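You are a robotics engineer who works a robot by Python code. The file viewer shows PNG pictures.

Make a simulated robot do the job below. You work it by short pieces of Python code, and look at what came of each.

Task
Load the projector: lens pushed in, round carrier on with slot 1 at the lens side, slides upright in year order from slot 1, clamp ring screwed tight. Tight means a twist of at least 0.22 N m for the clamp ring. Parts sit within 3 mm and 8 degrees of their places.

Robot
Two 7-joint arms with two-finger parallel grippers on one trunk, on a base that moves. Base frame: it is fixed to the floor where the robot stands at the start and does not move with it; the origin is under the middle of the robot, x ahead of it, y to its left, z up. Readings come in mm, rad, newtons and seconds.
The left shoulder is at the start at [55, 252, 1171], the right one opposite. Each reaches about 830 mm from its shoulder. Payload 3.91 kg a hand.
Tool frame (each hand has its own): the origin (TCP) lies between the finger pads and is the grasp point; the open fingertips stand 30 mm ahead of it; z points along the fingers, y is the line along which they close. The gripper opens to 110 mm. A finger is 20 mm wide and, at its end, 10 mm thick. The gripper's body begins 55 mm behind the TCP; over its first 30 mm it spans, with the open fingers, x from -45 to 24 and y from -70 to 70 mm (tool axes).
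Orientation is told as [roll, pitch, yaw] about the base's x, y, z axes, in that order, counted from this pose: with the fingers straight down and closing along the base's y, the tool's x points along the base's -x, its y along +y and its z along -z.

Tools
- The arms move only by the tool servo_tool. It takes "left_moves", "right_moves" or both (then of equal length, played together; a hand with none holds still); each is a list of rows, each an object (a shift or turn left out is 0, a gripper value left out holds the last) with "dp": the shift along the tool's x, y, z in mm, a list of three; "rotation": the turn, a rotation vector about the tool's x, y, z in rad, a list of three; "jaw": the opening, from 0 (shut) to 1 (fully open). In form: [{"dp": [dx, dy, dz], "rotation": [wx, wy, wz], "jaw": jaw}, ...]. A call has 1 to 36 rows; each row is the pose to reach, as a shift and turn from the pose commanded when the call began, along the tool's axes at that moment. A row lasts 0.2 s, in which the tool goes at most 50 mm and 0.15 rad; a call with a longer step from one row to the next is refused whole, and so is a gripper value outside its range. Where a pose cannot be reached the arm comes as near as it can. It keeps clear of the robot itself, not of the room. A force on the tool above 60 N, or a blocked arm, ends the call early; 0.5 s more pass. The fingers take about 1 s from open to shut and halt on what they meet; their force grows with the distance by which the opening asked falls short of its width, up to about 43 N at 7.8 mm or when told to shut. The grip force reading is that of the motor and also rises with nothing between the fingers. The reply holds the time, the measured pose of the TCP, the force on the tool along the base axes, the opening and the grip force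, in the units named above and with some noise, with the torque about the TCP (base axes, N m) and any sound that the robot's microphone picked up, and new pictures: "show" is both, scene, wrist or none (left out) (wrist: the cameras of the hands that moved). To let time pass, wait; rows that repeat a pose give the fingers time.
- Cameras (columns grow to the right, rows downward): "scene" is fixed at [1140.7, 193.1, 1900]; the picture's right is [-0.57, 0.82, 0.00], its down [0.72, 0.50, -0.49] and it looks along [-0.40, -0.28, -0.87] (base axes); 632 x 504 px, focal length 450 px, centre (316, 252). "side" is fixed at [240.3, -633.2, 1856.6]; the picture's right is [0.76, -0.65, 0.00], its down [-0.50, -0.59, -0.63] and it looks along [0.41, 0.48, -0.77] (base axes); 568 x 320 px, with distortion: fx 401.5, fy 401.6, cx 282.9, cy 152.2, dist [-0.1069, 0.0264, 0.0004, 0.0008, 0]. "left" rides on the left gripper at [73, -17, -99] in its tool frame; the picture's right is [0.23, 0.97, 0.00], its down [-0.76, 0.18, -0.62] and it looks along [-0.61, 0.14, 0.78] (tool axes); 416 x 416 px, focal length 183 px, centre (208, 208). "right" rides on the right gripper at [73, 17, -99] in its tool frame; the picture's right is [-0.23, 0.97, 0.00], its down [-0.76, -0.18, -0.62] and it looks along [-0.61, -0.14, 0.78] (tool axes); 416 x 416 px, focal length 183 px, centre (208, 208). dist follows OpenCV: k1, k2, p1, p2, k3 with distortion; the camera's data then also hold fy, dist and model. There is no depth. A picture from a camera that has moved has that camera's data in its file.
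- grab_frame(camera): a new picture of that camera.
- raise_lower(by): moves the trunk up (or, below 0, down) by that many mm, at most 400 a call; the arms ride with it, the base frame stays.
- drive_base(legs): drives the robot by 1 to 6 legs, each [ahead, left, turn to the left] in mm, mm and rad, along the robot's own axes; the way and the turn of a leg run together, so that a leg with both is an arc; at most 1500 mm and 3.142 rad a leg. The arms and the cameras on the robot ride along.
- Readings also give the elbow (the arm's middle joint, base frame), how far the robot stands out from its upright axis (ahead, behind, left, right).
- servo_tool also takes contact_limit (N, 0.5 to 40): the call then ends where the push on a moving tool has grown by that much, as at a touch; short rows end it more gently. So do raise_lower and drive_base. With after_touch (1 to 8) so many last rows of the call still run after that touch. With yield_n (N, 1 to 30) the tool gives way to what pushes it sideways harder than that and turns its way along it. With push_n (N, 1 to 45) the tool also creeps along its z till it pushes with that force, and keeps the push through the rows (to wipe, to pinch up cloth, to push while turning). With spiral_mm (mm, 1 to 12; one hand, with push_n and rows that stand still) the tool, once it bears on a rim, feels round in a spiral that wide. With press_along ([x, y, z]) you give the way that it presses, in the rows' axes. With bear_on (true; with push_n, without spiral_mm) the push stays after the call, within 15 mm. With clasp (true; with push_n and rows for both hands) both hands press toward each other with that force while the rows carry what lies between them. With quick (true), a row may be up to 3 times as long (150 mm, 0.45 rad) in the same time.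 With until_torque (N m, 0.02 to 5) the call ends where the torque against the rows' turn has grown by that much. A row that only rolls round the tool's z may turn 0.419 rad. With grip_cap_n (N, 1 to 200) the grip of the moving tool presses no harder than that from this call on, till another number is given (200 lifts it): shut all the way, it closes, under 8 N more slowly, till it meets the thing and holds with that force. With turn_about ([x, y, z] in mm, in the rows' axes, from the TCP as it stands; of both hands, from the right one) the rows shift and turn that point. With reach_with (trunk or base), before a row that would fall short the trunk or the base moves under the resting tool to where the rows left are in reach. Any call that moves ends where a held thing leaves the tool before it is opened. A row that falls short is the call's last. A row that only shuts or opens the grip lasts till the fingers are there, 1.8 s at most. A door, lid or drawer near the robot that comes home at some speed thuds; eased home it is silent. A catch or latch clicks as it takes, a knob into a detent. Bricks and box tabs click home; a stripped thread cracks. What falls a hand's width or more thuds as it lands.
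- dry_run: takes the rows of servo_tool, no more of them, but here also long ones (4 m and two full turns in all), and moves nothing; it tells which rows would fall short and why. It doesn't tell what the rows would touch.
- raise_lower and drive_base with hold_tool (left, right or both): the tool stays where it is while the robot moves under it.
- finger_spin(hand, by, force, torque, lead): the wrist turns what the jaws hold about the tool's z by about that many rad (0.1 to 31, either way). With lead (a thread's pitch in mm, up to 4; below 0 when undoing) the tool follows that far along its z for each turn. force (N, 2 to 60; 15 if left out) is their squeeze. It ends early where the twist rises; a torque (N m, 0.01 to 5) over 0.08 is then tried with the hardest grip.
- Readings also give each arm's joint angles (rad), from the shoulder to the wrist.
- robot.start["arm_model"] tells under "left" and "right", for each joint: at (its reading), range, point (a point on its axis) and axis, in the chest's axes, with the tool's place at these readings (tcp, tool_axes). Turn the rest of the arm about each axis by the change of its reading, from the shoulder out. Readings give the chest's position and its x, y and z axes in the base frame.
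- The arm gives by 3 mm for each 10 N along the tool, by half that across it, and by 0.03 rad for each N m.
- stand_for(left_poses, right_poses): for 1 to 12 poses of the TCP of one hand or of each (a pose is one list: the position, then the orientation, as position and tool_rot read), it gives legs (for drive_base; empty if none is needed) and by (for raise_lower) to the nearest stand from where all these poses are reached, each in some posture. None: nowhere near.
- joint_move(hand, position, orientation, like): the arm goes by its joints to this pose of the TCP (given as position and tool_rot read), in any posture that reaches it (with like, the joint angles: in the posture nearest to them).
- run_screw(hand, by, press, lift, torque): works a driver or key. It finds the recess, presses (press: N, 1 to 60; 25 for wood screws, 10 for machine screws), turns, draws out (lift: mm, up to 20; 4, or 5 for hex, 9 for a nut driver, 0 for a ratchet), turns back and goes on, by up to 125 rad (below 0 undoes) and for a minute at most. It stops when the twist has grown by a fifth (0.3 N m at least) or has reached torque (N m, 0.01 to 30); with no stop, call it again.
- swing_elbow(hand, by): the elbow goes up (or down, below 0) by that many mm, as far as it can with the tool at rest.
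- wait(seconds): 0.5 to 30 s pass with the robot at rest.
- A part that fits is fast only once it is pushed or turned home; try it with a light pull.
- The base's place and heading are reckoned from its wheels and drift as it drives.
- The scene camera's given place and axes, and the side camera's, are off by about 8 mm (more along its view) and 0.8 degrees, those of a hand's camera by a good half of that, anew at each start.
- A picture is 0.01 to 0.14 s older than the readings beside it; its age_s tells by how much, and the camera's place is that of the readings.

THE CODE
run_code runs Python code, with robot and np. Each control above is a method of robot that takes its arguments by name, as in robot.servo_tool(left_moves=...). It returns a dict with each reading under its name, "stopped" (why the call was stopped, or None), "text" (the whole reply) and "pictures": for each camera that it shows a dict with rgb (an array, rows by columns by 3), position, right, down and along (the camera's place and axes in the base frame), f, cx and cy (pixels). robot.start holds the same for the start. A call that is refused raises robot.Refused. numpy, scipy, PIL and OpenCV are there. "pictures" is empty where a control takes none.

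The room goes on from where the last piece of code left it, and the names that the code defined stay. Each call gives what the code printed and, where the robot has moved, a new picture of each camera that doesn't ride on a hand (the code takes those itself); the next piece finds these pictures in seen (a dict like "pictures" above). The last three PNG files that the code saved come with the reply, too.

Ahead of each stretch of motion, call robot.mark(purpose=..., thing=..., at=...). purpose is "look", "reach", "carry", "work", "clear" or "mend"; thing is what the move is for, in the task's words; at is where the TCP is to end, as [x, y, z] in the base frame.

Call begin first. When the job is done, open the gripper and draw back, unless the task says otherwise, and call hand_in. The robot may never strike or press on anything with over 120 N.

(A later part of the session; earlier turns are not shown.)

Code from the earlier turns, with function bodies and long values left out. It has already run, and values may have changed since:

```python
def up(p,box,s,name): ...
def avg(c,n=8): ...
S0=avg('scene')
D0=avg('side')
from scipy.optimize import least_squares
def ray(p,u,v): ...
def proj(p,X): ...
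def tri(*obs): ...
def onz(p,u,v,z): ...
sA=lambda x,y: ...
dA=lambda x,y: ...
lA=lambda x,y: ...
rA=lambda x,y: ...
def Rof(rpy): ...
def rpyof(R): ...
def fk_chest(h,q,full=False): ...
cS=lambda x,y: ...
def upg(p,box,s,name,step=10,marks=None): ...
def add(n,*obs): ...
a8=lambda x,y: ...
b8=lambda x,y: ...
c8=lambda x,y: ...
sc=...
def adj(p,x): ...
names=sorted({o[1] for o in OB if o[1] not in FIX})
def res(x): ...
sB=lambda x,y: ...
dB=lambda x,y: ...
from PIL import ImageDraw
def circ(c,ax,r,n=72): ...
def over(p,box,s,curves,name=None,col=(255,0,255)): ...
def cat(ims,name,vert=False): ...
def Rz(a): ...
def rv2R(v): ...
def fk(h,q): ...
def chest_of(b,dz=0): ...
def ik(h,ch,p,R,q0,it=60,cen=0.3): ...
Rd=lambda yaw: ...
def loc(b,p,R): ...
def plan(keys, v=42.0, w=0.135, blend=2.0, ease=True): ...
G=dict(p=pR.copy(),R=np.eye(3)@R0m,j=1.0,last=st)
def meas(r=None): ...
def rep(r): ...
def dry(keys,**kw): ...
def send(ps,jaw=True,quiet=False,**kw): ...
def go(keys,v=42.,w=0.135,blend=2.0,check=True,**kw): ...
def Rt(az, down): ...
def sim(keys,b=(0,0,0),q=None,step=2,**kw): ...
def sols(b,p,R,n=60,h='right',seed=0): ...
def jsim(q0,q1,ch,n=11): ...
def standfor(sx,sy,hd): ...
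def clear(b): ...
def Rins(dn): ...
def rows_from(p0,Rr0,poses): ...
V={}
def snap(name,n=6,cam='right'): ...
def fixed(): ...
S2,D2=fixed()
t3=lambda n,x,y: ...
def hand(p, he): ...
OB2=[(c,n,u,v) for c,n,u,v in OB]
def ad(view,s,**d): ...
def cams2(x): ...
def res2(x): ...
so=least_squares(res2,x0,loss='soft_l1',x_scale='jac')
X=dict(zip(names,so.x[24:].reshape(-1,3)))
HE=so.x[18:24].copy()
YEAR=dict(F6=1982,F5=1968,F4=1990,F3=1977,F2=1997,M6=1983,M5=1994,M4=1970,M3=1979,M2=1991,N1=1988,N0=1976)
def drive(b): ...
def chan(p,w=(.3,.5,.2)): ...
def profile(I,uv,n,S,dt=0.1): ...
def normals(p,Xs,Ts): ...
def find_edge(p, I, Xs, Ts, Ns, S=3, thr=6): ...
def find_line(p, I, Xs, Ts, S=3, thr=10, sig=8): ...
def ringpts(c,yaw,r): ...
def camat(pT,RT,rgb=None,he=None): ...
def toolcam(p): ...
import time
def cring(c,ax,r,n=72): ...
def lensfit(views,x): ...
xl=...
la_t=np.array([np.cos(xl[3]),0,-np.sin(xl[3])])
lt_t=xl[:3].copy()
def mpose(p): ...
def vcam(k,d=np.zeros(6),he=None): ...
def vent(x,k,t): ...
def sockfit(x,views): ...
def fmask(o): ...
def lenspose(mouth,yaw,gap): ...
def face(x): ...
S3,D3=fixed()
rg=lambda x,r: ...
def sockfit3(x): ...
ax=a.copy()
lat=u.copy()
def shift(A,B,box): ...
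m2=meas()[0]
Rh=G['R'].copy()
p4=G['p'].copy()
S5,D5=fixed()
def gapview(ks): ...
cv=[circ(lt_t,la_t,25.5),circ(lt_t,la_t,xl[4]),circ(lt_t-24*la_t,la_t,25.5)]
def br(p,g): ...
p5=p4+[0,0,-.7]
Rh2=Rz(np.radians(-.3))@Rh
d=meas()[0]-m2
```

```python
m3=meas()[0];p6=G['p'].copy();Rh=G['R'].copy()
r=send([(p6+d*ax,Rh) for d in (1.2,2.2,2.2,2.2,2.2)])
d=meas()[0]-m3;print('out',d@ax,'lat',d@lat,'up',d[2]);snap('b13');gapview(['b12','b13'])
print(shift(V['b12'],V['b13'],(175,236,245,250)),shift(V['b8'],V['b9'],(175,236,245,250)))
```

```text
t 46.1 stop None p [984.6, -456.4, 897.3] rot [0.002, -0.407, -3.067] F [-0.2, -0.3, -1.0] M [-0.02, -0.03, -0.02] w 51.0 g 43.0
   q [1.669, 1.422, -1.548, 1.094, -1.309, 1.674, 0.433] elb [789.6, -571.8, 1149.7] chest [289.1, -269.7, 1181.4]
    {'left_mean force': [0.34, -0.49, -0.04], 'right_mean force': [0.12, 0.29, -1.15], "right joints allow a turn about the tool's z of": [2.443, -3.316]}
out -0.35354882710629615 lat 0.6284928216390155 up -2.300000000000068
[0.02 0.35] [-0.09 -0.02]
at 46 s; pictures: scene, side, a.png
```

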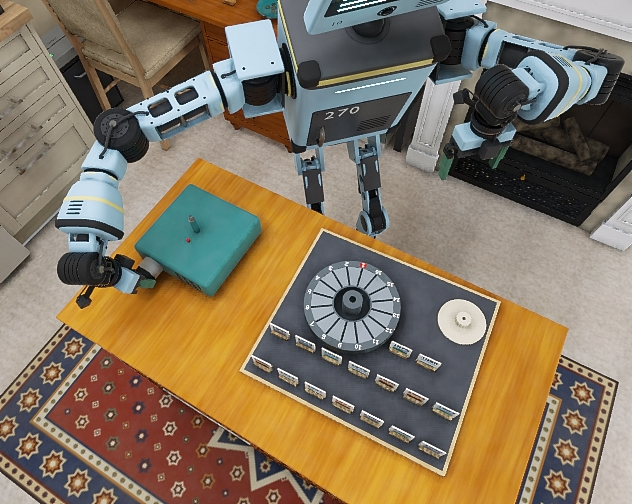

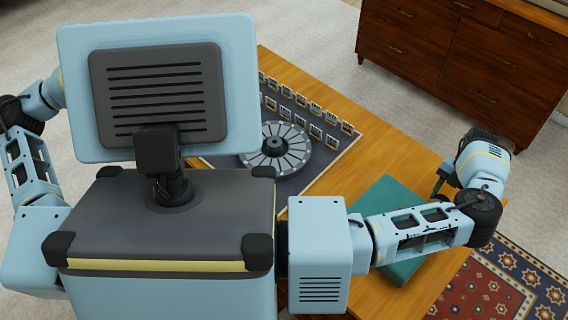

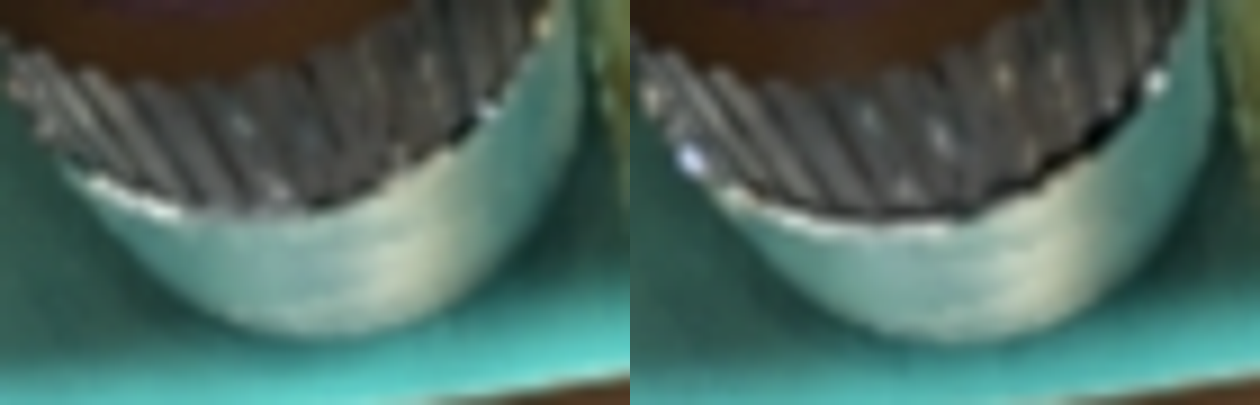

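```python
robot.mark(purpose='work',thing='lens',at=[float(v) for v in m3])
pl=p6+0.6*ax
send([(pl,Rh,0.0),(pl,Rh,0.0)],quiet=True)
robot.mark(purpose='clear',thing='lens',at=[1000,-450,990])
r=send([(pl,Rh,0.66)]);snap('c0')
go([(pl-55*Rh[:,2],Rh,.7),([985,-440,1020],Rt(5,103),.75)]);snap('c1')
robot.mark(purpose='reach',thing='carrier',at=[740,23,918])
go([([905,-385,1075],Rt(12,92),.75)]);snap('c2')
cat([upg(V['c0'],(160,145,260,260),5,None),upg(V['c1'],(160,100,260,215),5,None)],'a.png');up(V['c2'],(0,0,416,280),3,'b.png')
```

```text
t 47.2 stop None p [983.7, -455.7, 898.4] rot [0.002, -0.402, -3.068] F [0.0, 0.7, 0.2] M [-0.01, 0.0, -0.02] w 73.2 g 0.0
   q [1.667, 1.431, -1.548, 1.112, -1.309, 1.667, 0.442] elb [786.2, -574.1, 1151.7] chest [288.8, -269.7, 1181.4]
    {'left_mean force': [0.2, -0.01, 0.24], 'right_mean force': [1.39, -0.1, -0.11], "right joints allow a turn about the tool's z of": [2.443, -3.316]}
t 48.9 stop None p [984.9, -436.2, 1019.5] rot [-0.001, -0.245, -3.05] F [0.8, 0.0, -0.1] M [0.02, 0.0, 0.02] w 82.0 g 0.2
   q [1.864, 1.527, -1.361, 1.342, -1.461, 1.871, 0.613] elb [770.7, -600.5, 1173.3] chest [289.1, -269.6, 1181.4]
    {"right joints allow a turn about the tool's z of": [2.269, -3.491]}
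t 50.3 stop None p [906.1, -384.4, 1076.7] rot [0.008, -0.051, -2.926] F [-0.3, 0.0, 0.1] M [-0.01, -0.01, 0.01] w 82.0 g 0.0
   q [1.913, 1.63, -1.239, 1.843, -1.457, 1.869, 0.883] elb [751.1, -629.5, 1184.2] chest [288.9, -269.7, 1181.4]
    {"right joints allow a turn about the tool's z of": [2.094, -3.84]}
at 50 s; pictures: scene, side, a.png, b.png
```

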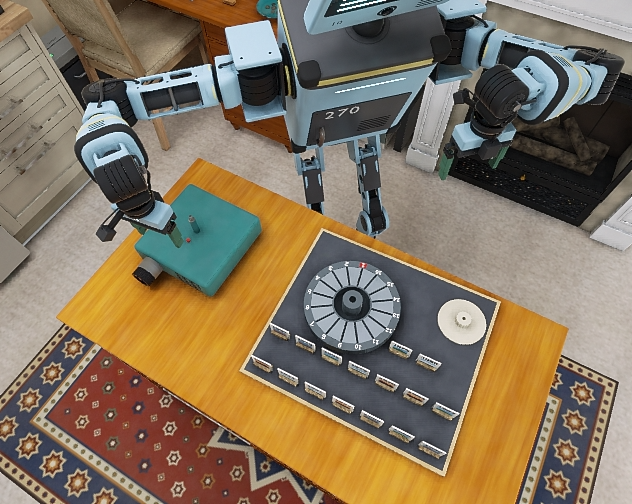

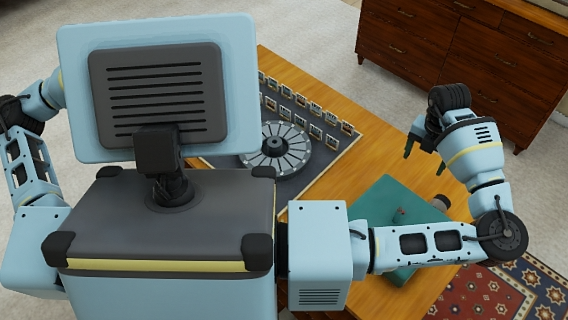

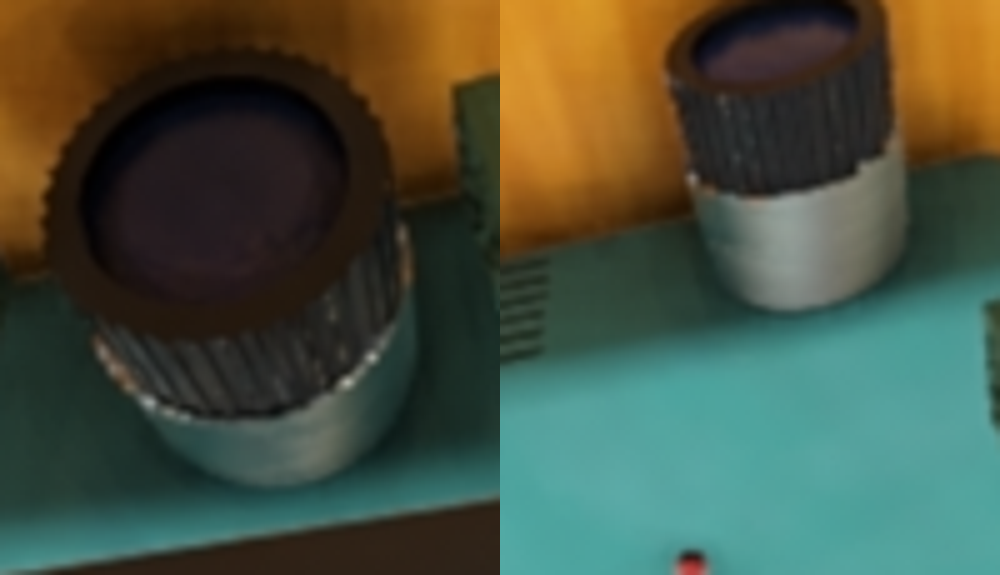

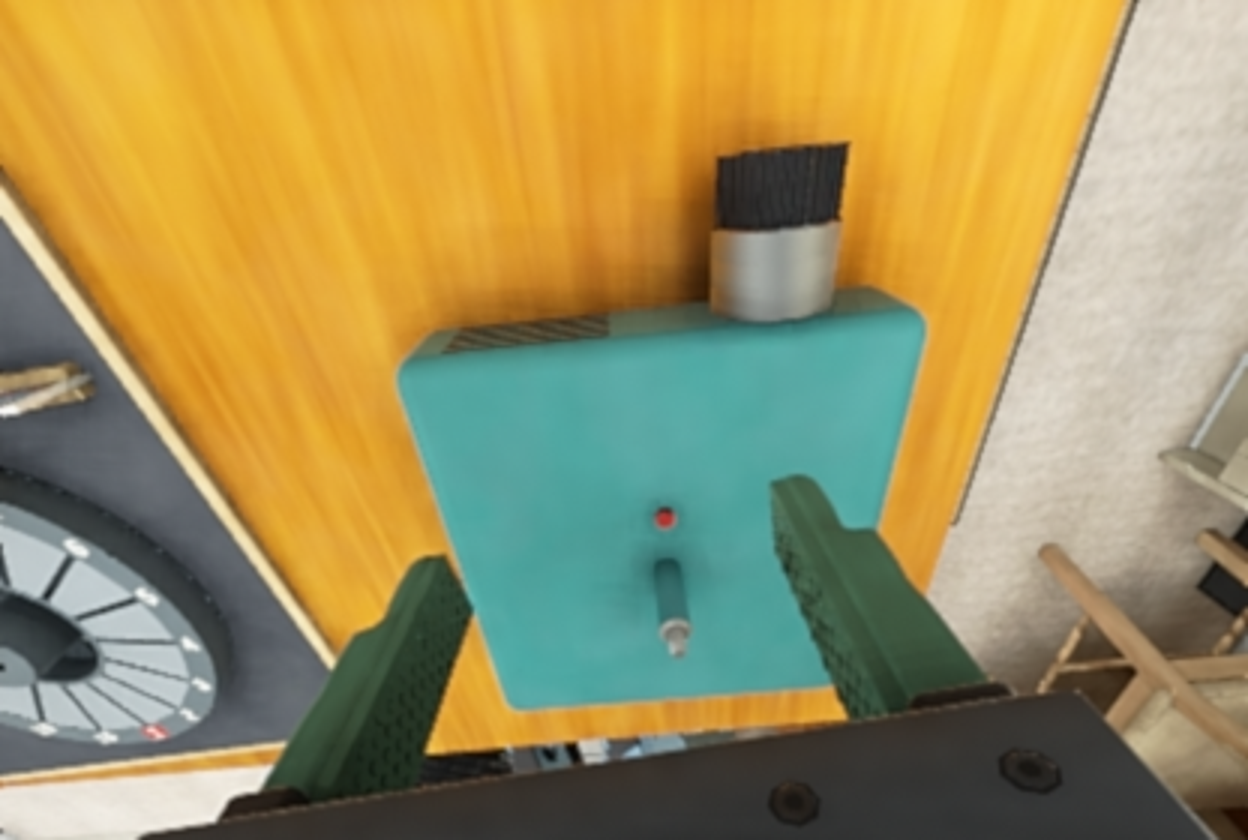

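```python
S6,D6=fixed();S6=adj(dict(S0,rgb=S6['rgb']),so.x[:6])
print('carrier moved?',shift(S2,S6,(305,262,400,345)))
w=(np.array([838,-315,1065.]),Rt(30,92))
print(proj(camat(*w),np.array([[808,-414,980],[808,-414,914],[843,-411,920.]])))
Rc=Rt(40,90)
print(dry([w,([760,-60,1040],Rc),([740,23,1000],Rc),([740,23,918],Rc),([740,23,1030],Rc),([790,-200,1080],Rt(120,90)),([808,-414,1080],Rt(206,90)),([808,-414,980],Rt(206,90))]))
go([w]);snap('c3')
go([([765,-70,1035],Rc,.62),([742,18,1000],Rc,.62)]);snap('c4')
up(V['c3'],(100,100,330,260),5,'a.png');up(V['c4'],(0,0,416,280),3,'b.png')
```

```text
carrier moved? [0.01 0.01]
[[274.   196.12]
 [261.49 169.98]
 [272.55 149.63]]
(42, 'every row is in reach')
t 51.7 stop None p [838.7, -314.3, 1063.6] rot [-0.001, -0.049, -2.61] F [-0.2, 0.6, 0.2] M [0.01, -0.03, 0.01] w 82.0 g 0.0
   q [1.871, 1.527, -1.211, 2.068, -1.407, 1.829, 0.899] elb [771.1, -601.4, 1180.2] chest [288.9, -269.8, 1181.4]
    {"right joints allow a turn about the tool's z of": [2.094, -3.84]}
t 54.3 stop None p [739.2, 19.1, 997.4] rot [-0.006, -0.012, -2.443] F [0.6, -0.4, -0.2] M [0.06, -0.01, -0.01] w 69.0 g 0.0
   q [1.922, 0.536, -1.442, 1.529, -1.607, 1.67, 1.154] elb [796.3, -281.3, 1160.3] chest [288.9, -268.6, 1179.1]
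    {"right joints allow a turn about the tool's z of": [1.745, -4.014]}
at 54 s; pictures: scene, side, a.png, b.png
```

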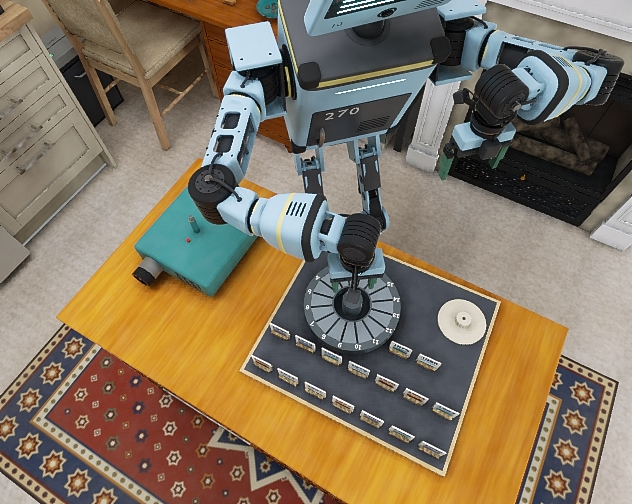

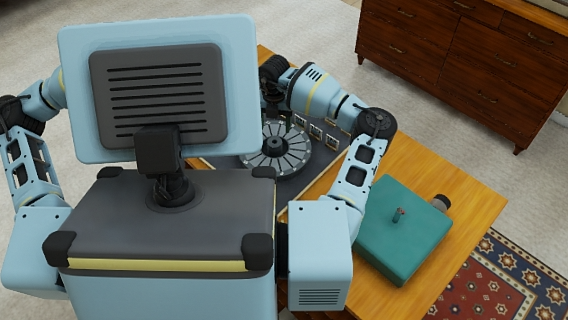

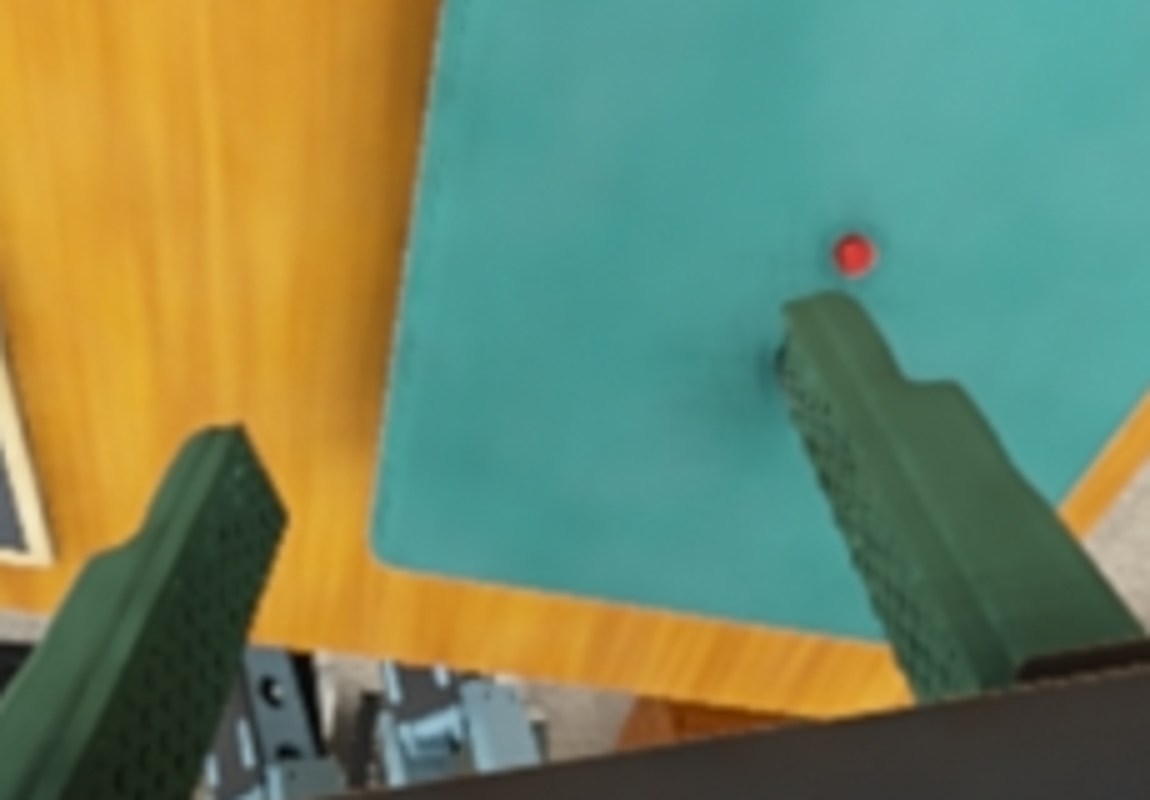

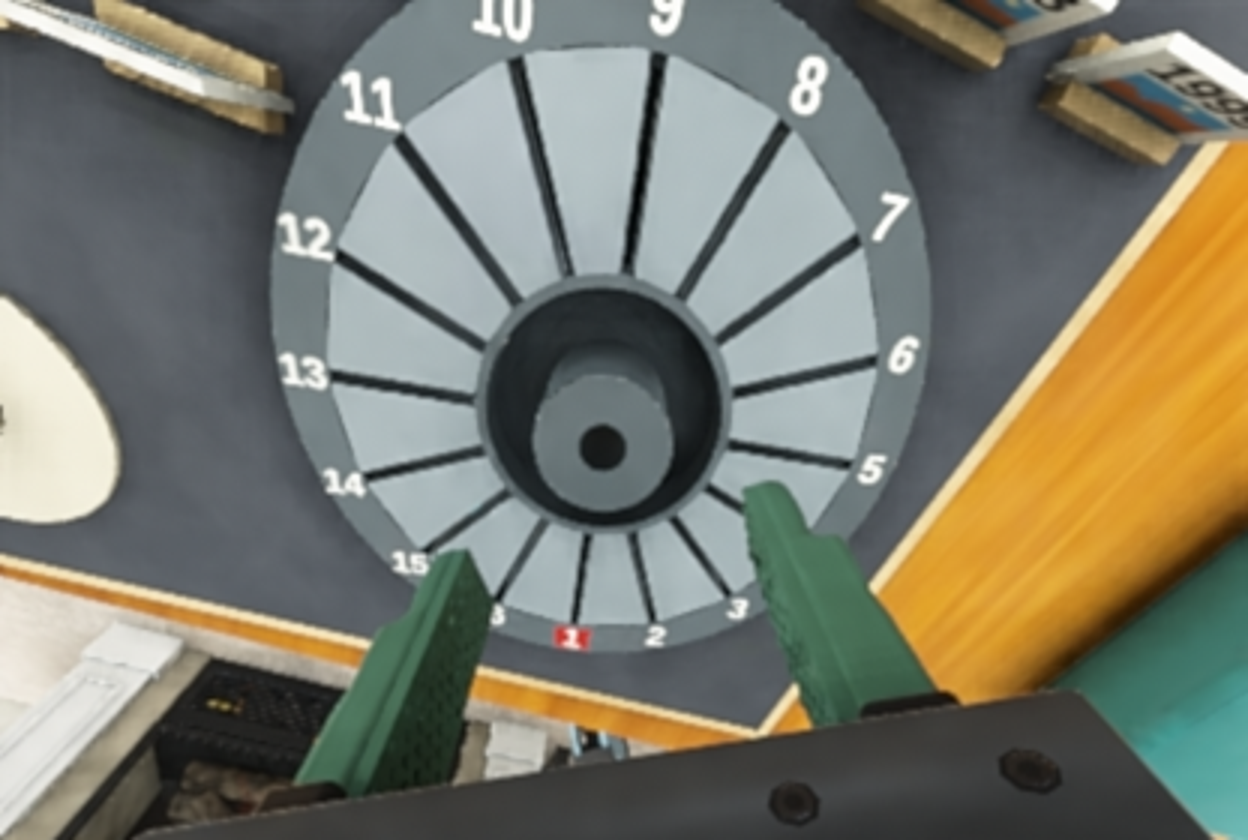

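```python
from scipy.ndimage import binary_dilation
def gmask(p):
    im=p['rgb'].astype(float);R_,G_,B_=im[...,0],im[...,1],im[...,2]
    yy,xx=np.mgrid[:416,:416]
    m=(G_-R_>0.12*G_+3)&(G_-B_>0.09*G_+2)&(yy>152)&(xx>60)&(xx<380)
    m|=yy>278-(xx-45)*(49/315)-9
    return binary_dilation(m,iterations=3)
# carrier shape: 0 slot half width,1 r light,2 r rim,3 r inner ring,4 r well,5 r hub,6 r bore,7 hub height
CS=np.array([2.3,99,119,46,42,22,7,25.5])
rr=np.linspace(51,94,10);aa=np.linspace(0,2*np.pi,16,endpoint=False)
a64=(np.arange(48)+.5)*2*np.pi/48;a64=a64[np.arange(48)%3==1];a32=np.sort(np.r_[a64-.07,a64+.07]);a24=np.linspace(0,2*np.pi,24,endpoint=False)
def carrier_local(cs):
    er=np.c_[np.cos(aa),np.sin(aa),0*aa];et=np.c_[-np.sin(aa),np.cos(aa),0*aa];Xs=[];T=[];N=[];K=[]
    for sg in (1,-1):
        Xs.append((er[:,None]*rr[None,:,None]+sg*cs[0]*et[:,None]).reshape(-1,3));T.append(np.repeat(er,len(rr),0));N.append(np.repeat(sg*et,len(rr),0));K+=[0]*(16*len(rr))
    for k,an,z,sg in [(1,a32,0,-1),(2,a32,0,-1),(3,a32,0,1),(4,a24,0,1),(5,a24,cs[7],-1),(6,a24,cs[7],1)]:
        e=np.c_[np.cos(an),np.sin(an),0*an];Xs.append(cs[k]*e+[0,0,z]);T.append(np.c_[-e[:,1],e[:,0],0*an]);N.append(sg*e);K+=[k]*len(an)
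    return np.vstack(Xs),np.vstack(T),np.vstack(N),np.array(K)
def cR(cp): return rv2R(np.array([cp[4],cp[5],0]))@Rz(cp[3]) if len(cp)>4 else Rz(cp[3])
def carrier_pts(cp,cs): return carrier_local(cs)[0]@cR(cp).T+cp[:3]
def carrier_obs(p,cp,cs,mask=None,S=2.):
    Xl,T,N,K=carrier_local(cs);M=cR(cp);Xs=Xl@M.T+cp[:3]
    o,n,ok=find_edge(p,chan(p),Xs,T@M.T,N@M.T,S=S,thr=7)
    c=M.T@(p['position']-cp[:3]);front=(Xs-p['position'])@p['along']>20;ok&=front
    for t in np.linspace(0.02,1,14):   # hidden by the hub
        q=Xl+(c-Xl)*(t*cs[7]/c[2]);ok&=(K>=5)|(np.hypot(q[:,0],q[:,1])>cs[5]+3)
    if mask is not None:
        iu=np.clip(np.nan_to_num(o).astype(int),0,[mask.shape[1]-1,mask.shape[0]-1]);ok&=~mask[iu[:,1],iu[:,0]]
    w=np.linalg.norm(proj(p,Xs+2*cs[0]*(N@M.T))-proj(p,Xs),axis=1)  # slot width in px
    wt=np.where(K==0,np.where(w>3,.25,np.where(w>2.2,.5,1e3)),np.where(K==2,.5,.3))
    return o,n,ok&(wt<10),wt
def cfit(p,cp,cs,mask=None,free=(0,1,3),Ss=(4,2,1.5)):
    cp=np.array(cp,float);free=list(free)
    for S in Ss:
        o,n,ok,wt=carrier_obs(p,cp,cs,mask,S)
        def f(x):
            c=cp.copy();c[free]=x;return (np.sum((proj(p,carrier_pts(c,cs))-o)*n,1)/wt)[ok]
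        s=least_squares(f,cp[free],loss='soft_l1',x_scale='jac');cp[free]=s.x
    return cp,s
def cshow(p,cp,cs,box=(0,0,416,280),s=3,name='a.png',extra=[]):
    im=upg(p,box,s,None);d=ImageDraw.Draw(im)
    for u,v in (proj(p,carrier_pts(cp,cs))-box[:2])*s: d.ellipse([u-1,v-1,u+1,v+1],fill=(255,0,255))
    for c in extra: d.line([tuple(q) for q in (proj(p,c)-box[:2])*s],fill=(255,0,0))
    if name: im.save(name)
    return im
for k in ['a2','a3','a5','c4']:
    p=vcam(k);c0_=np.r_[(onz(p,602/3,447/3,909)[:2] if k=='c4' else [742,20]),883.6,np.radians(198.6)]
    cp,s=cfit(p,c0_,CS,gmask(p));print(k,cp,np.degrees(cp[3]),len(s.fun),np.std(s.fun))
cshow(p,cp,CS);CP2=cp.copy()
```

```text
a2 [742.73  17.38 883.6    3.44] 197.03546743517705 262 2.024142721979546
a3 [742.18  16.81 883.6    3.43] 196.54875507670764 126 1.6998040328335604
a5 [743.    16.16 883.6    3.44] 197.06711789966778 240 1.983494081892709
c4 [740.64  23.89 883.6    3.44] 196.89594930010392 416 1.8445529377007779
at 54 s; pictures: a.png
```

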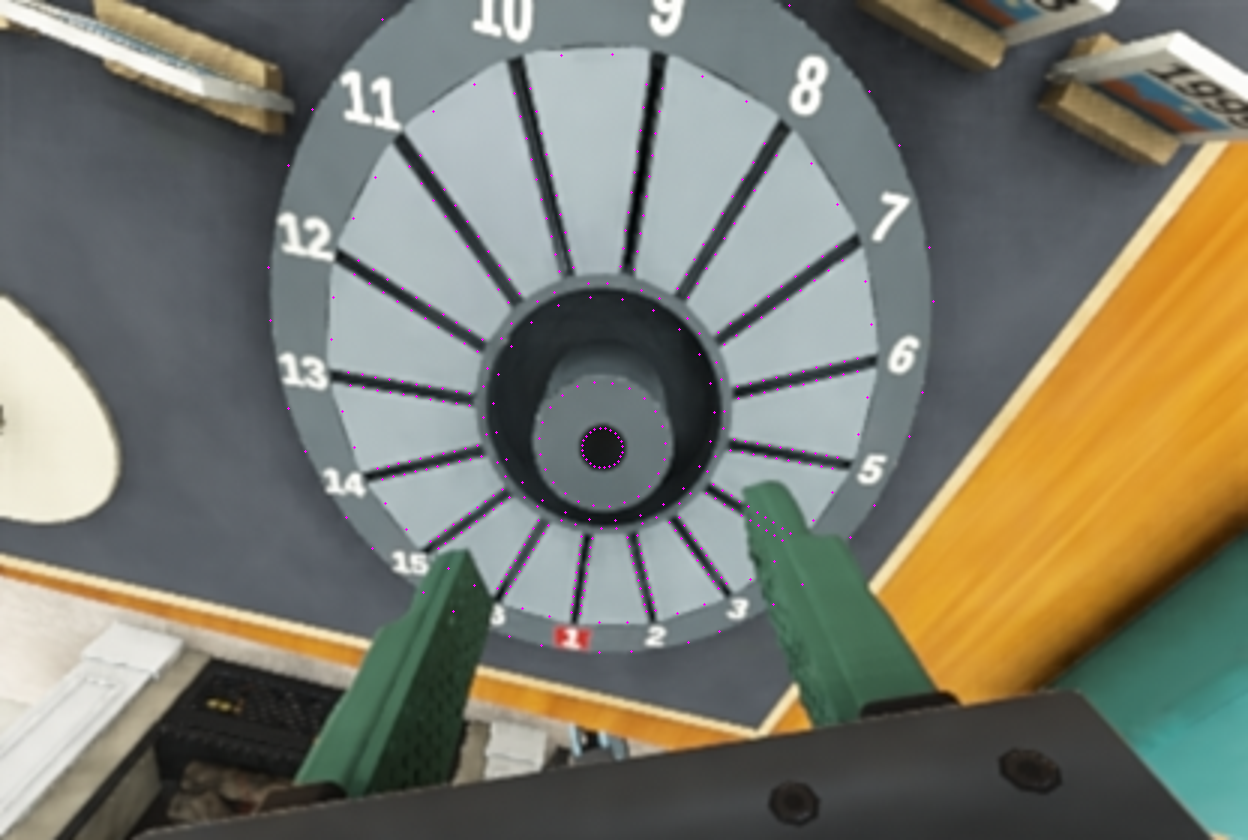

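```python
class BA:
    def __init__(s): s.P={};s.pri={};s.fixed=set();s.B={}
    def par(s,n,v,sig=None,mu=None):
        s.P[n]=np.array(v,float)
        if sig is not None: s.pri[n]=(np.array(v if mu is None else mu,float),np.broadcast_to(np.array(sig,float),np.shape(v)).copy())
    def block(s,key,deps,fn,robust=True): s.B[key]=(list(deps),fn,robust)
    def solve(s,it=4,free=None):
        ns=[n for n in s.P if n not in s.fixed and (free is None or n in free)];off={};k=0
        for n in ns: off[n]=k;k+=len(s.P[n])
        for _ in range(it):
            H=np.zeros((k,k));g=np.zeros(k);s.rms={}
            for key,(deps,fn,rb) in s.B.items():
                dd=[n for n in deps if n in off]
                if not dd: continue
                r=fn(s.P)
                if len(r)==0: continue
                J=[];ix=[]
                for n in dd:
                    for i in range(len(s.P[n])):
                        o=s.P[n][i];s.P[n][i]=o+1e-5;J.append((fn(s.P)-r)/1e-5);s.P[n][i]=o;ix.append(off[n]+i)
                J=np.array(J).T;w=1/(1+(r/2)**2) if rb else np.ones(len(r))
                H[np.ix_(ix,ix)]+=J.T@(J*w[:,None]);g[ix]+=J.T@(w*r);s.rms[key]=(len(r),float(np.sqrt(np.median(r**2))*1.48))
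            for n in ns:
                sl=slice(off[n],off[n]+len(s.P[n]))
                if n in s.pri: mu,sg=s.pri[n];H[sl,sl]+=np.diag(1/sg**2);g[sl]+=(s.P[n]-mu)/sg**2
            H+=np.eye(k)*1e-6;d=-np.linalg.solve(H,g)
            for n in ns: s.P[n]=s.P[n]+d[off[n]:off[n]+len(s.P[n])]
        sd=np.sqrt(np.diag(np.linalg.inv(H)));s.sd={n:sd[off[n]:off[n]+len(s.P[n])] for n in ns}
CEN=np.array([800.,-100,0])
def stf(t,p,R=None):
    M=Rz(t[2]);q=M@(p-CEN)+CEN+[t[0],t[1],0];return q if R is None else (q,M@R)
def stinv(t,p,R=None):
    M=Rz(t[2]).T;q=M@(p-CEN-[t[0],t[1],0])+CEN;return q if R is None else (q,M@R)
STAND={k:('A' if k[0] in 'bc' else '0') for k in V};MP={}
ba=BA()
ba.par('HE',HE,[4,4,4,.007,.007,.007],np.zeros(6))
ba.par('S',so.x[:6],[6,6,6,.012,.012,.012],np.zeros(6));ba.par('D',so.x[6:12],[6,6,6,.012,.012,.012],np.zeros(6))
ba.par('st0',[0,0,0]);ba.fixed.add('st0');ba.par('stA',[0,-5,0],[15,15,.03],np.zeros(3))
def vdeps(k):
    if k[0] in 'SD': return [k[0]]
    if 'n'+k not in ba.P: ba.par('n'+k,np.zeros(6),[.6,.6,.6,.0017,.0017,.0017]);MP[k]=mpose(V[k])
    return ['HE','n'+k,'st'+STAND[k]]
def vpose(P,k):
    d=P['n'+k];pT,RT=MP[k];return stf(P['st'+STAND[k]],pT+d[:3],rv2R(d[3:])@RT)
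FV={'S0':S0,'D0':D0,'S2':dict(S0,rgb=S2['rgb']),'D2':dict(D0,rgb=D2['rgb']),'S6':dict(S0,rgb=S6['rgb']),'D6':dict(D0,rgb=D6['rgb'])}
def cam(P,k):
    if k[0] in 'SD': return adj(FV[k],P[k[0]])
    return camat(*vpose(P,k),V[k]['rgb'],P['HE'])
def addpt(k,n,u,v,sig=.4):
    ba.block(('pt',k,n),vdeps(k)+['X'+n],lambda P:(proj(cam(P,k),P['X'+n])[0]-[u,v])/sig)
for n in names:
    if n not in('hub','slot1','slot5','slot9','slot13'): ba.par('X'+n,X[n])
for c,n,u,v in OB2:
    if 'X'+n in ba.P and c!='L0': addpt({'S':'S0','D':'D0'}.get(c,c),n,u,v)
ba.par('ztop',[904.]);ba.par('zmisc',[853,841.])
for n in sc:
    ba.block(('sl',n),['X'+n+'R','X'+n+'L','ztop'],lambda P,n=n:np.r_[(P['X'+n+'R'][2]-P['ztop'][0])/.2,(P['X'+n+'L'][2]-P['ztop'][0])/.2,(np.linalg.norm(P['X'+n+'R']-P['X'+n+'L'])-50)/.7],False)
for n,i in [('tray nr',0),('tray nl',0),('tray fr',0),('tab fr',1),('tab nl',1)]: ba.block(('z',n),['X'+n,'zmisc'],lambda P,n=n,i=i:np.r_[(P['X'+n][2]-P['zmisc'][i])/.3],False)
ba.block('spv',['Xspindle top','Xspindle base'],lambda P:(P['Xspindle top']-P['Xspindle base'])[:2]/.5,False)
for n,(x,y) in dict(F6L=(646,26),F6R=(732,19),F5L=(763,16),F5R=(868,7),F4L=(908,3),M6L=(561,106),M6R=(649,105),M5L=(682,105),M5R=(789,105),M4L=(831,104),M4R=(970,104),M3L=(1028,103),M3R=(1207,103),N1L=(578,217),N1R=(693,226),N0L=(735,232),N0R=(886,244)).items(): addpt('a3',n,x/3,y/3)
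addpt('a3','tray nl',143/3,664/3);addpt('a3','tab nl',5/3,561/3);addpt('a3','ring hole',368/3,510/3)
addpt('c4','tray nr',762/3,736/3,.6);addpt('b0','tab nl',520/3,433/3);addpt('b0','ring hole',738/3,696/3)
ba.par('CS',CS);ba.par('C1',[726,-35.5,np.radians(197)]);ba.par('C2',[742.6,17,np.radians(197)]);ba.par('zC',[883.6])
cpose=lambda P,c,z='zC':np.r_[P[c][:2],P[z][0],P[c][2]]
CV={'a1':'C1','S0':'C1','D0':'C1','a2':'C2','a3':'C2','a5':'C2','c4':'C2','c2':'C2','b1':'C2','S2':'C2','D2':'C2'}
def addcar(k,c,S,z='zC',scale=2.):
    dp=vdeps(k);p=cam(ba.P,k);o,n,ok,wt=carrier_obs(p,cpose(ba.P,c,z),ba.P['CS'],None if k[0] in 'SD' else gmask(p),S)
    if k[0] in 'SD': wt=wt*1.5
    ba.block(('car',k),dp+['CS',c,z],lambda P:(np.sum((proj(cam(P,k),carrier_pts(cpose(P,c,z),P['CS'])[ok])-o[ok])*n[ok],1)/wt[ok])/scale)
# the held lens lies on the tool's mid plane
uvl=proj(toolcam(V['a5']),lt_t)[0]
def flens(P):
    o,d=ray(camat(np.zeros(3),np.eye(3),None,P['HE']),*uvl);return np.r_[(o+d*np.linalg.norm(lt_t-o))[1]/.2]
ba.block('lensmid',['HE'],flens,False)
t_=time.time()
for S in (3,2,1.5):
    for k,c in CV.items(): addcar(k,c,S)
    ba.solve(3)
print(time.time()-t_)
def pr(n):
    s=np.ones(len(ba.P[n]))
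    if len(s)==6: s[3:]=1e3
    print(n,ba.P[n]*s,'+-',ba.sd.get(n,0*s)*s)
for n in ['HE','S','D','stA','CS','C1','C2','zC','ztop','zmisc']+[n for n in ba.P if n[0]=='n']: pr(n)
print({k[1]:(v[0],round(v[1],2)) for k,v in ba.rms.items() if k[0]=='car'},np.degrees(ba.P['stA'][2]),np.degrees(ba.P['C2'][2]))
```

```text
6.613174200057983
HE [ 2.72 -0.89  4.1   3.6   2.24  8.29] +- [0.25 0.52 1.04 0.98 0.86 1.32]
S [  3.04   4.33  -6.97 -14.13   0.51  -6.63] +- [2.86 2.8  2.21 2.48 2.68 1.88]
D [-1.38 -4.37  2.02  8.92  6.4   3.77] +- [2.71 2.3  2.93 1.88 2.27 1.96]
stA [ 6.45 -4.01  0.  ] +- [1.07 0.77 0.  ]
CS [  2.08  99.82 118.02  44.57  44.54  24.14   7.99  25.31] +- [0.02 0.17 0.23 0.09 0.1  0.09 0.07 0.1 ]
C1 [728.76 -35.54   3.46] +- [0.65 0.65 0.  ]
C2 [745.13  19.08   3.43] +- [0.65 0.63 0.  ]
zC [879.24] +- [0.97]
ztop [900.74] +- [0.99]
zmisc [848.57 837.82] +- [1.14 1.27]
nR0 [ 0.29 -0.02  0.27  0.45 -1.61 -0.57] +- [0.57 0.57 0.57 1.45 1.52 1.47]
na1 [-0.2   0.32 -0.3   0.05  0.56  0.35] +- [0.44 0.45 0.4  1.09 1.1  1.19]
na2 [-0.2  -0.73  0.14  0.19  0.11 -0.06] +- [0.35 0.35 0.37 1.   1.02 1.02]
na3 [ 0.02  0.07  0.15  0.8  -0.93  0.48] +- [0.36 0.36 0.39 1.07 1.05 1.09]
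nc4 [-0.32 -0.12 -0.6  -0.03  0.74  0.68] +- [0.44 0.51 0.43 1.38 1.38 1.37]
nb0 [ 0.12  0.01 -0.07 -0.07 -0.27 -0.61] +- [0.54 0.56 0.57 1.6  1.65 1.62]
na5 [ 0.07  0.37  0.46  0.38 -1.06 -0.59] +- [0.4  0.39 0.46 1.44 1.38 1.23]
nc2 [ 0.01  0.03 -0.21 -0.95 -0.51 -0.32] +- [0.52 0.54 0.54 1.34 1.51 1.28]
nb1 [ 0.19  0.07  0.21  0.98  0.07 -0.39] +- [0.54 0.55 0.54 1.35 1.47 1.26]
{'a1': (408, 0.3), 'S0': (165, 0.19), 'D0': (158, 0.29), 'a2': (291, 0.32), 'a3': (136, 0.31), 'a5': (256, 0.29), 'c4': (461, 0.29), 'c2': (129, 0.16), 'b1': (161, 0.28), 'S2': (168, 0.2), 'D2': (156, 0.19)} 0.008809915059154712 196.75914592140313
at 54 s; pictures: none, as the robot has not moved
```

```python
ba.P['CS'][3]=48.5
for S in (1.2,1.2):
    for k,c in CV.items(): addcar(k,c,S)
    ba.solve(2)
pr('CS');pr('HE');HE=ba.P['HE'];CS=ba.P['CS']
tc=camat(np.zeros(3),np.eye(3))
for (u,v),y in [((466,550),-34.5),((743,489),34.5)]:
    o,d=ray(tc,u/3,v/3);print('tip',o+d*(y-o[1])/d[1],o+d*(30-o[2])/d[2])
CUR='A'
def W2O(p,R=None): return stinv(ba.P['st'+CUR],np.array(p,float),R)
def sync(k): G['p'],G['R']=W2O(*vpose(ba.P,k))
sync('c4');print(G['p'],rpyof(G['R']))
hub=W2O(np.r_[ba.P['C2'][:2],ba.P['zC'][0]]);gh=hub+[0,0,33.5];print(gh)
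robot.mark(purpose='reach',thing='carrier',at=[float(v) for v in gh])
go([(gh+[0,0,45],Rc,.6),(gh,Rc,.6)],v=28,blend=1.5);p=snap('c5');STAND['c5']='A';CV['c5']='C2'
for S in (3,1.5): addcar('c5','C2',S);ba.solve(2)
pr('HE');pr('nc5');pr('zC');pr('CS')
pT,RT=vpose(ba.P,'c5');print('hub in tool',RT.T@(np.r_[ba.P['C2'][:2],ba.P['zC'][0]]-pT),RT[:,2])
cshow(cam(ba.P,'c5'),cpose(ba.P,'C2'),ba.P['CS'])
```

```text
CS [  2.08  99.72 117.89  48.39  44.48  24.07   7.98  25.3 ] +- [0.02 0.18 0.23 0.1  0.1  0.09 0.07 0.1 ]
HE [ 2.75 -0.94  4.13  3.4   2.11  8.02] +- [0.26 0.52 1.04 0.98 0.86 1.32]
tip [ 11.64 -34.5   23.38] [  8.32 -37.49  30.  ]
tip [ 9.12 34.5  28.51] [ 8.37 34.69 30.  ]
[739.2   18.54 996.92] [-0.01 -0.01 -2.44]
[738.68  23.06 912.96]
t 55.8 stop None p [736.2, 21.7, 916.7] rot [0.006, 0.004, -2.444] F [0.1, -0.8, 0.9] M [0.02, 0.0, 0.02] w 66.1 g 0.0
   q [1.799, 0.522, -1.503, 1.511, -1.726, 1.546, 1.154] elb [792.7, -278.9, 1120.1] chest [288.8, -268.4, 1179.0]
    {"right joints allow a turn about the tool's z of": [1.92, -4.014]}
HE [ 2.71 -1.19  3.97  2.91  2.18  7.47] +- [0.25 0.48 0.99 0.89 0.78 1.18]
nc5 [ 0.37  0.31 -0.42  0.22  0.63  0.6 ] +- [0.36 0.39 0.34 1.19 1.25 1.11]
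zC [879.74] +- [0.93]
CS [  2.16  99.7  117.79  48.4   44.51  24.01   8.07  25.28] +- [0.02 0.17 0.21 0.1  0.09 0.07 0.06 0.09]
hub in tool [ 2.61 -0.16 36.63] [ 0.01 -0.   -1.  ]
at 56 s; pictures: scene, side, a.png
```

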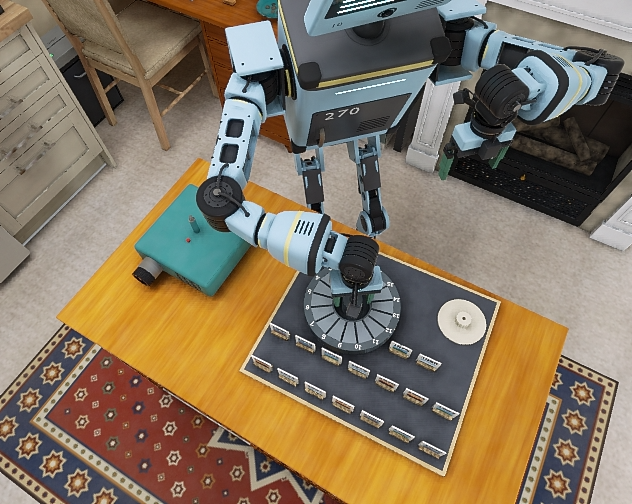

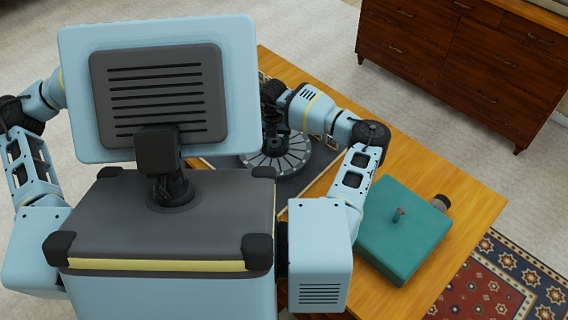

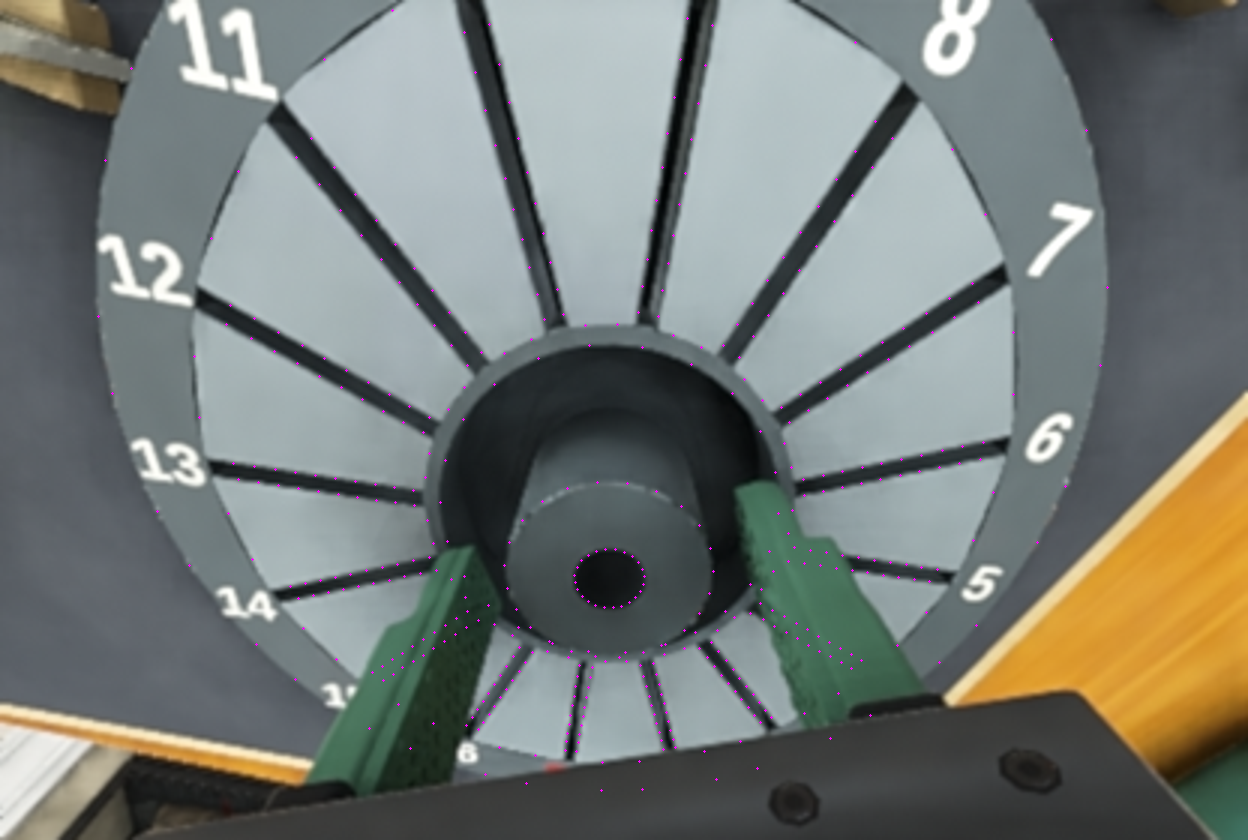

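```python
pg=G['p']+G['R']@np.array([2.3,-.1,2.6])
send([(pg,Rc,.56),(pg,Rc,0.0)]);snap('c6')
robot.mark(purpose='carry',thing='carrier',at=[808,-414,978])
go([(pg+[0,0,95],Rc)],v=30,blend=2);snap('c7')
def intool(k,c0_,free=(0,1,2,3,4,5)):
    p=toolcam(V[k]);F=np.diag([1.,-1,-1])  # frame with z up: x=tool x
    q=camat(np.zeros(3),F,V[k]['rgb']);cp,s=cfit(q,c0_,CS,gmask(q),free);return cp,s,q
HE=ba.P['HE'];CS=ba.P['CS']
for k in ('c5','c6','c7'):
    cp,s,q=intool(k,[1,0,-35,np.radians(196.8-40),0,0]);print(k,cp[:3],np.degrees(cp[3:]),len(s.fun),np.std(s.fun))
cshow(q,cp,CS);CT=cp
```

```text
t 56.8 stop None p [738.6, 22.2, 913.7] rot [0.006, 0.004, -2.444] F [-0.4, -0.2, 2.2] M [-0.04, 0.02, -0.03] w 47.1 g 43.6
   q [1.796, 0.518, -1.504, 1.501, -1.73, 1.543, 1.147] elb [792.4, -277.8, 1119.4] chest [288.7, -268.7, 1179.1]
    {"right joints allow a turn about the tool's z of": [1.92, -4.014]}
t 58.3 stop None p [738.6, 23.2, 1006.6] rot [0.006, 0.004, -2.444] F [0.6, -1.1, -4.2] M [-0.03, 0.0, 0.01] w 47.1 g 42.4
   q [1.934, 0.517, -1.44, 1.511, -1.614, 1.684, 1.155] elb [796.2, -276.1, 1162.2] chest [288.6, -268.2, 1181.8]
    {"right joints allow a turn about the tool's z of": [1.745, -4.014]}
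c5 [  2.61   0.16 -36.63] [156.74   0.33   0.15] 351 0.8150732986938295
c6 [  1.01   0.92 -34.28] [156.79   0.36   0.18] 333 0.7847028534827005
c7 [  1.01   0.94 -34.27] [156.79   0.35   0.13] 325 0.6955410665277484
at 58 s; pictures: scene, side, a.png
```

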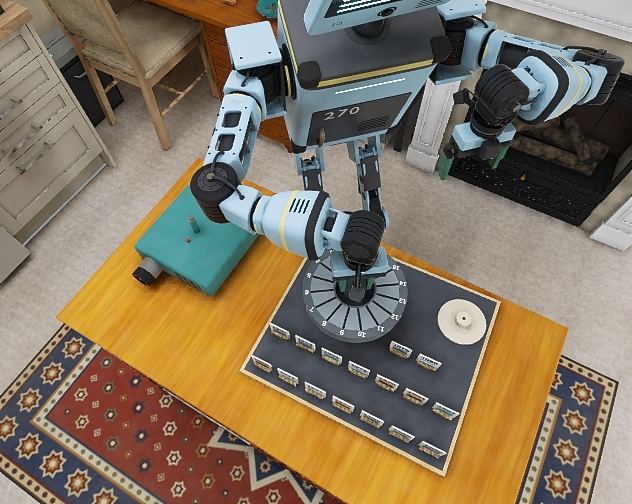

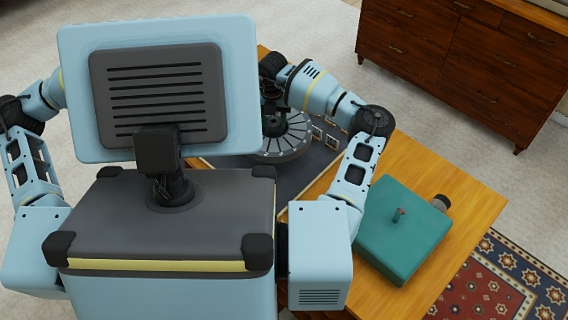

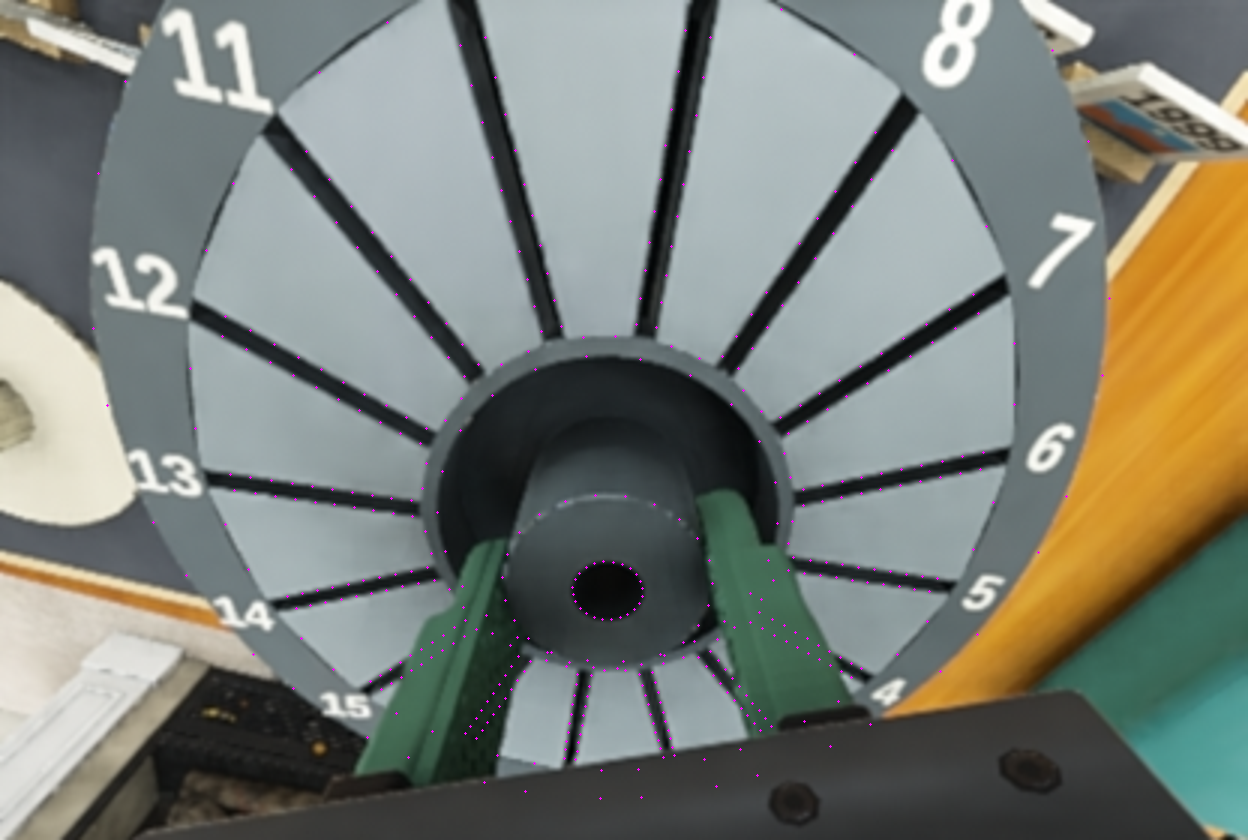

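```python
YEAR['M0']=1999
cat([upg(V['c2'],(207,163,242,226),16,None),upg(V['c1'],(180,200,225,263),16,None)],'a.png')
cat([upg(S6,(180,210,205,250),20,None),upg(D6,(388,200,412,228),24,None),upg(V['c3'],(260,141,280,161),14,None)],'b.png')
```

```text
at 58 s; pictures: a.png, b.png
```

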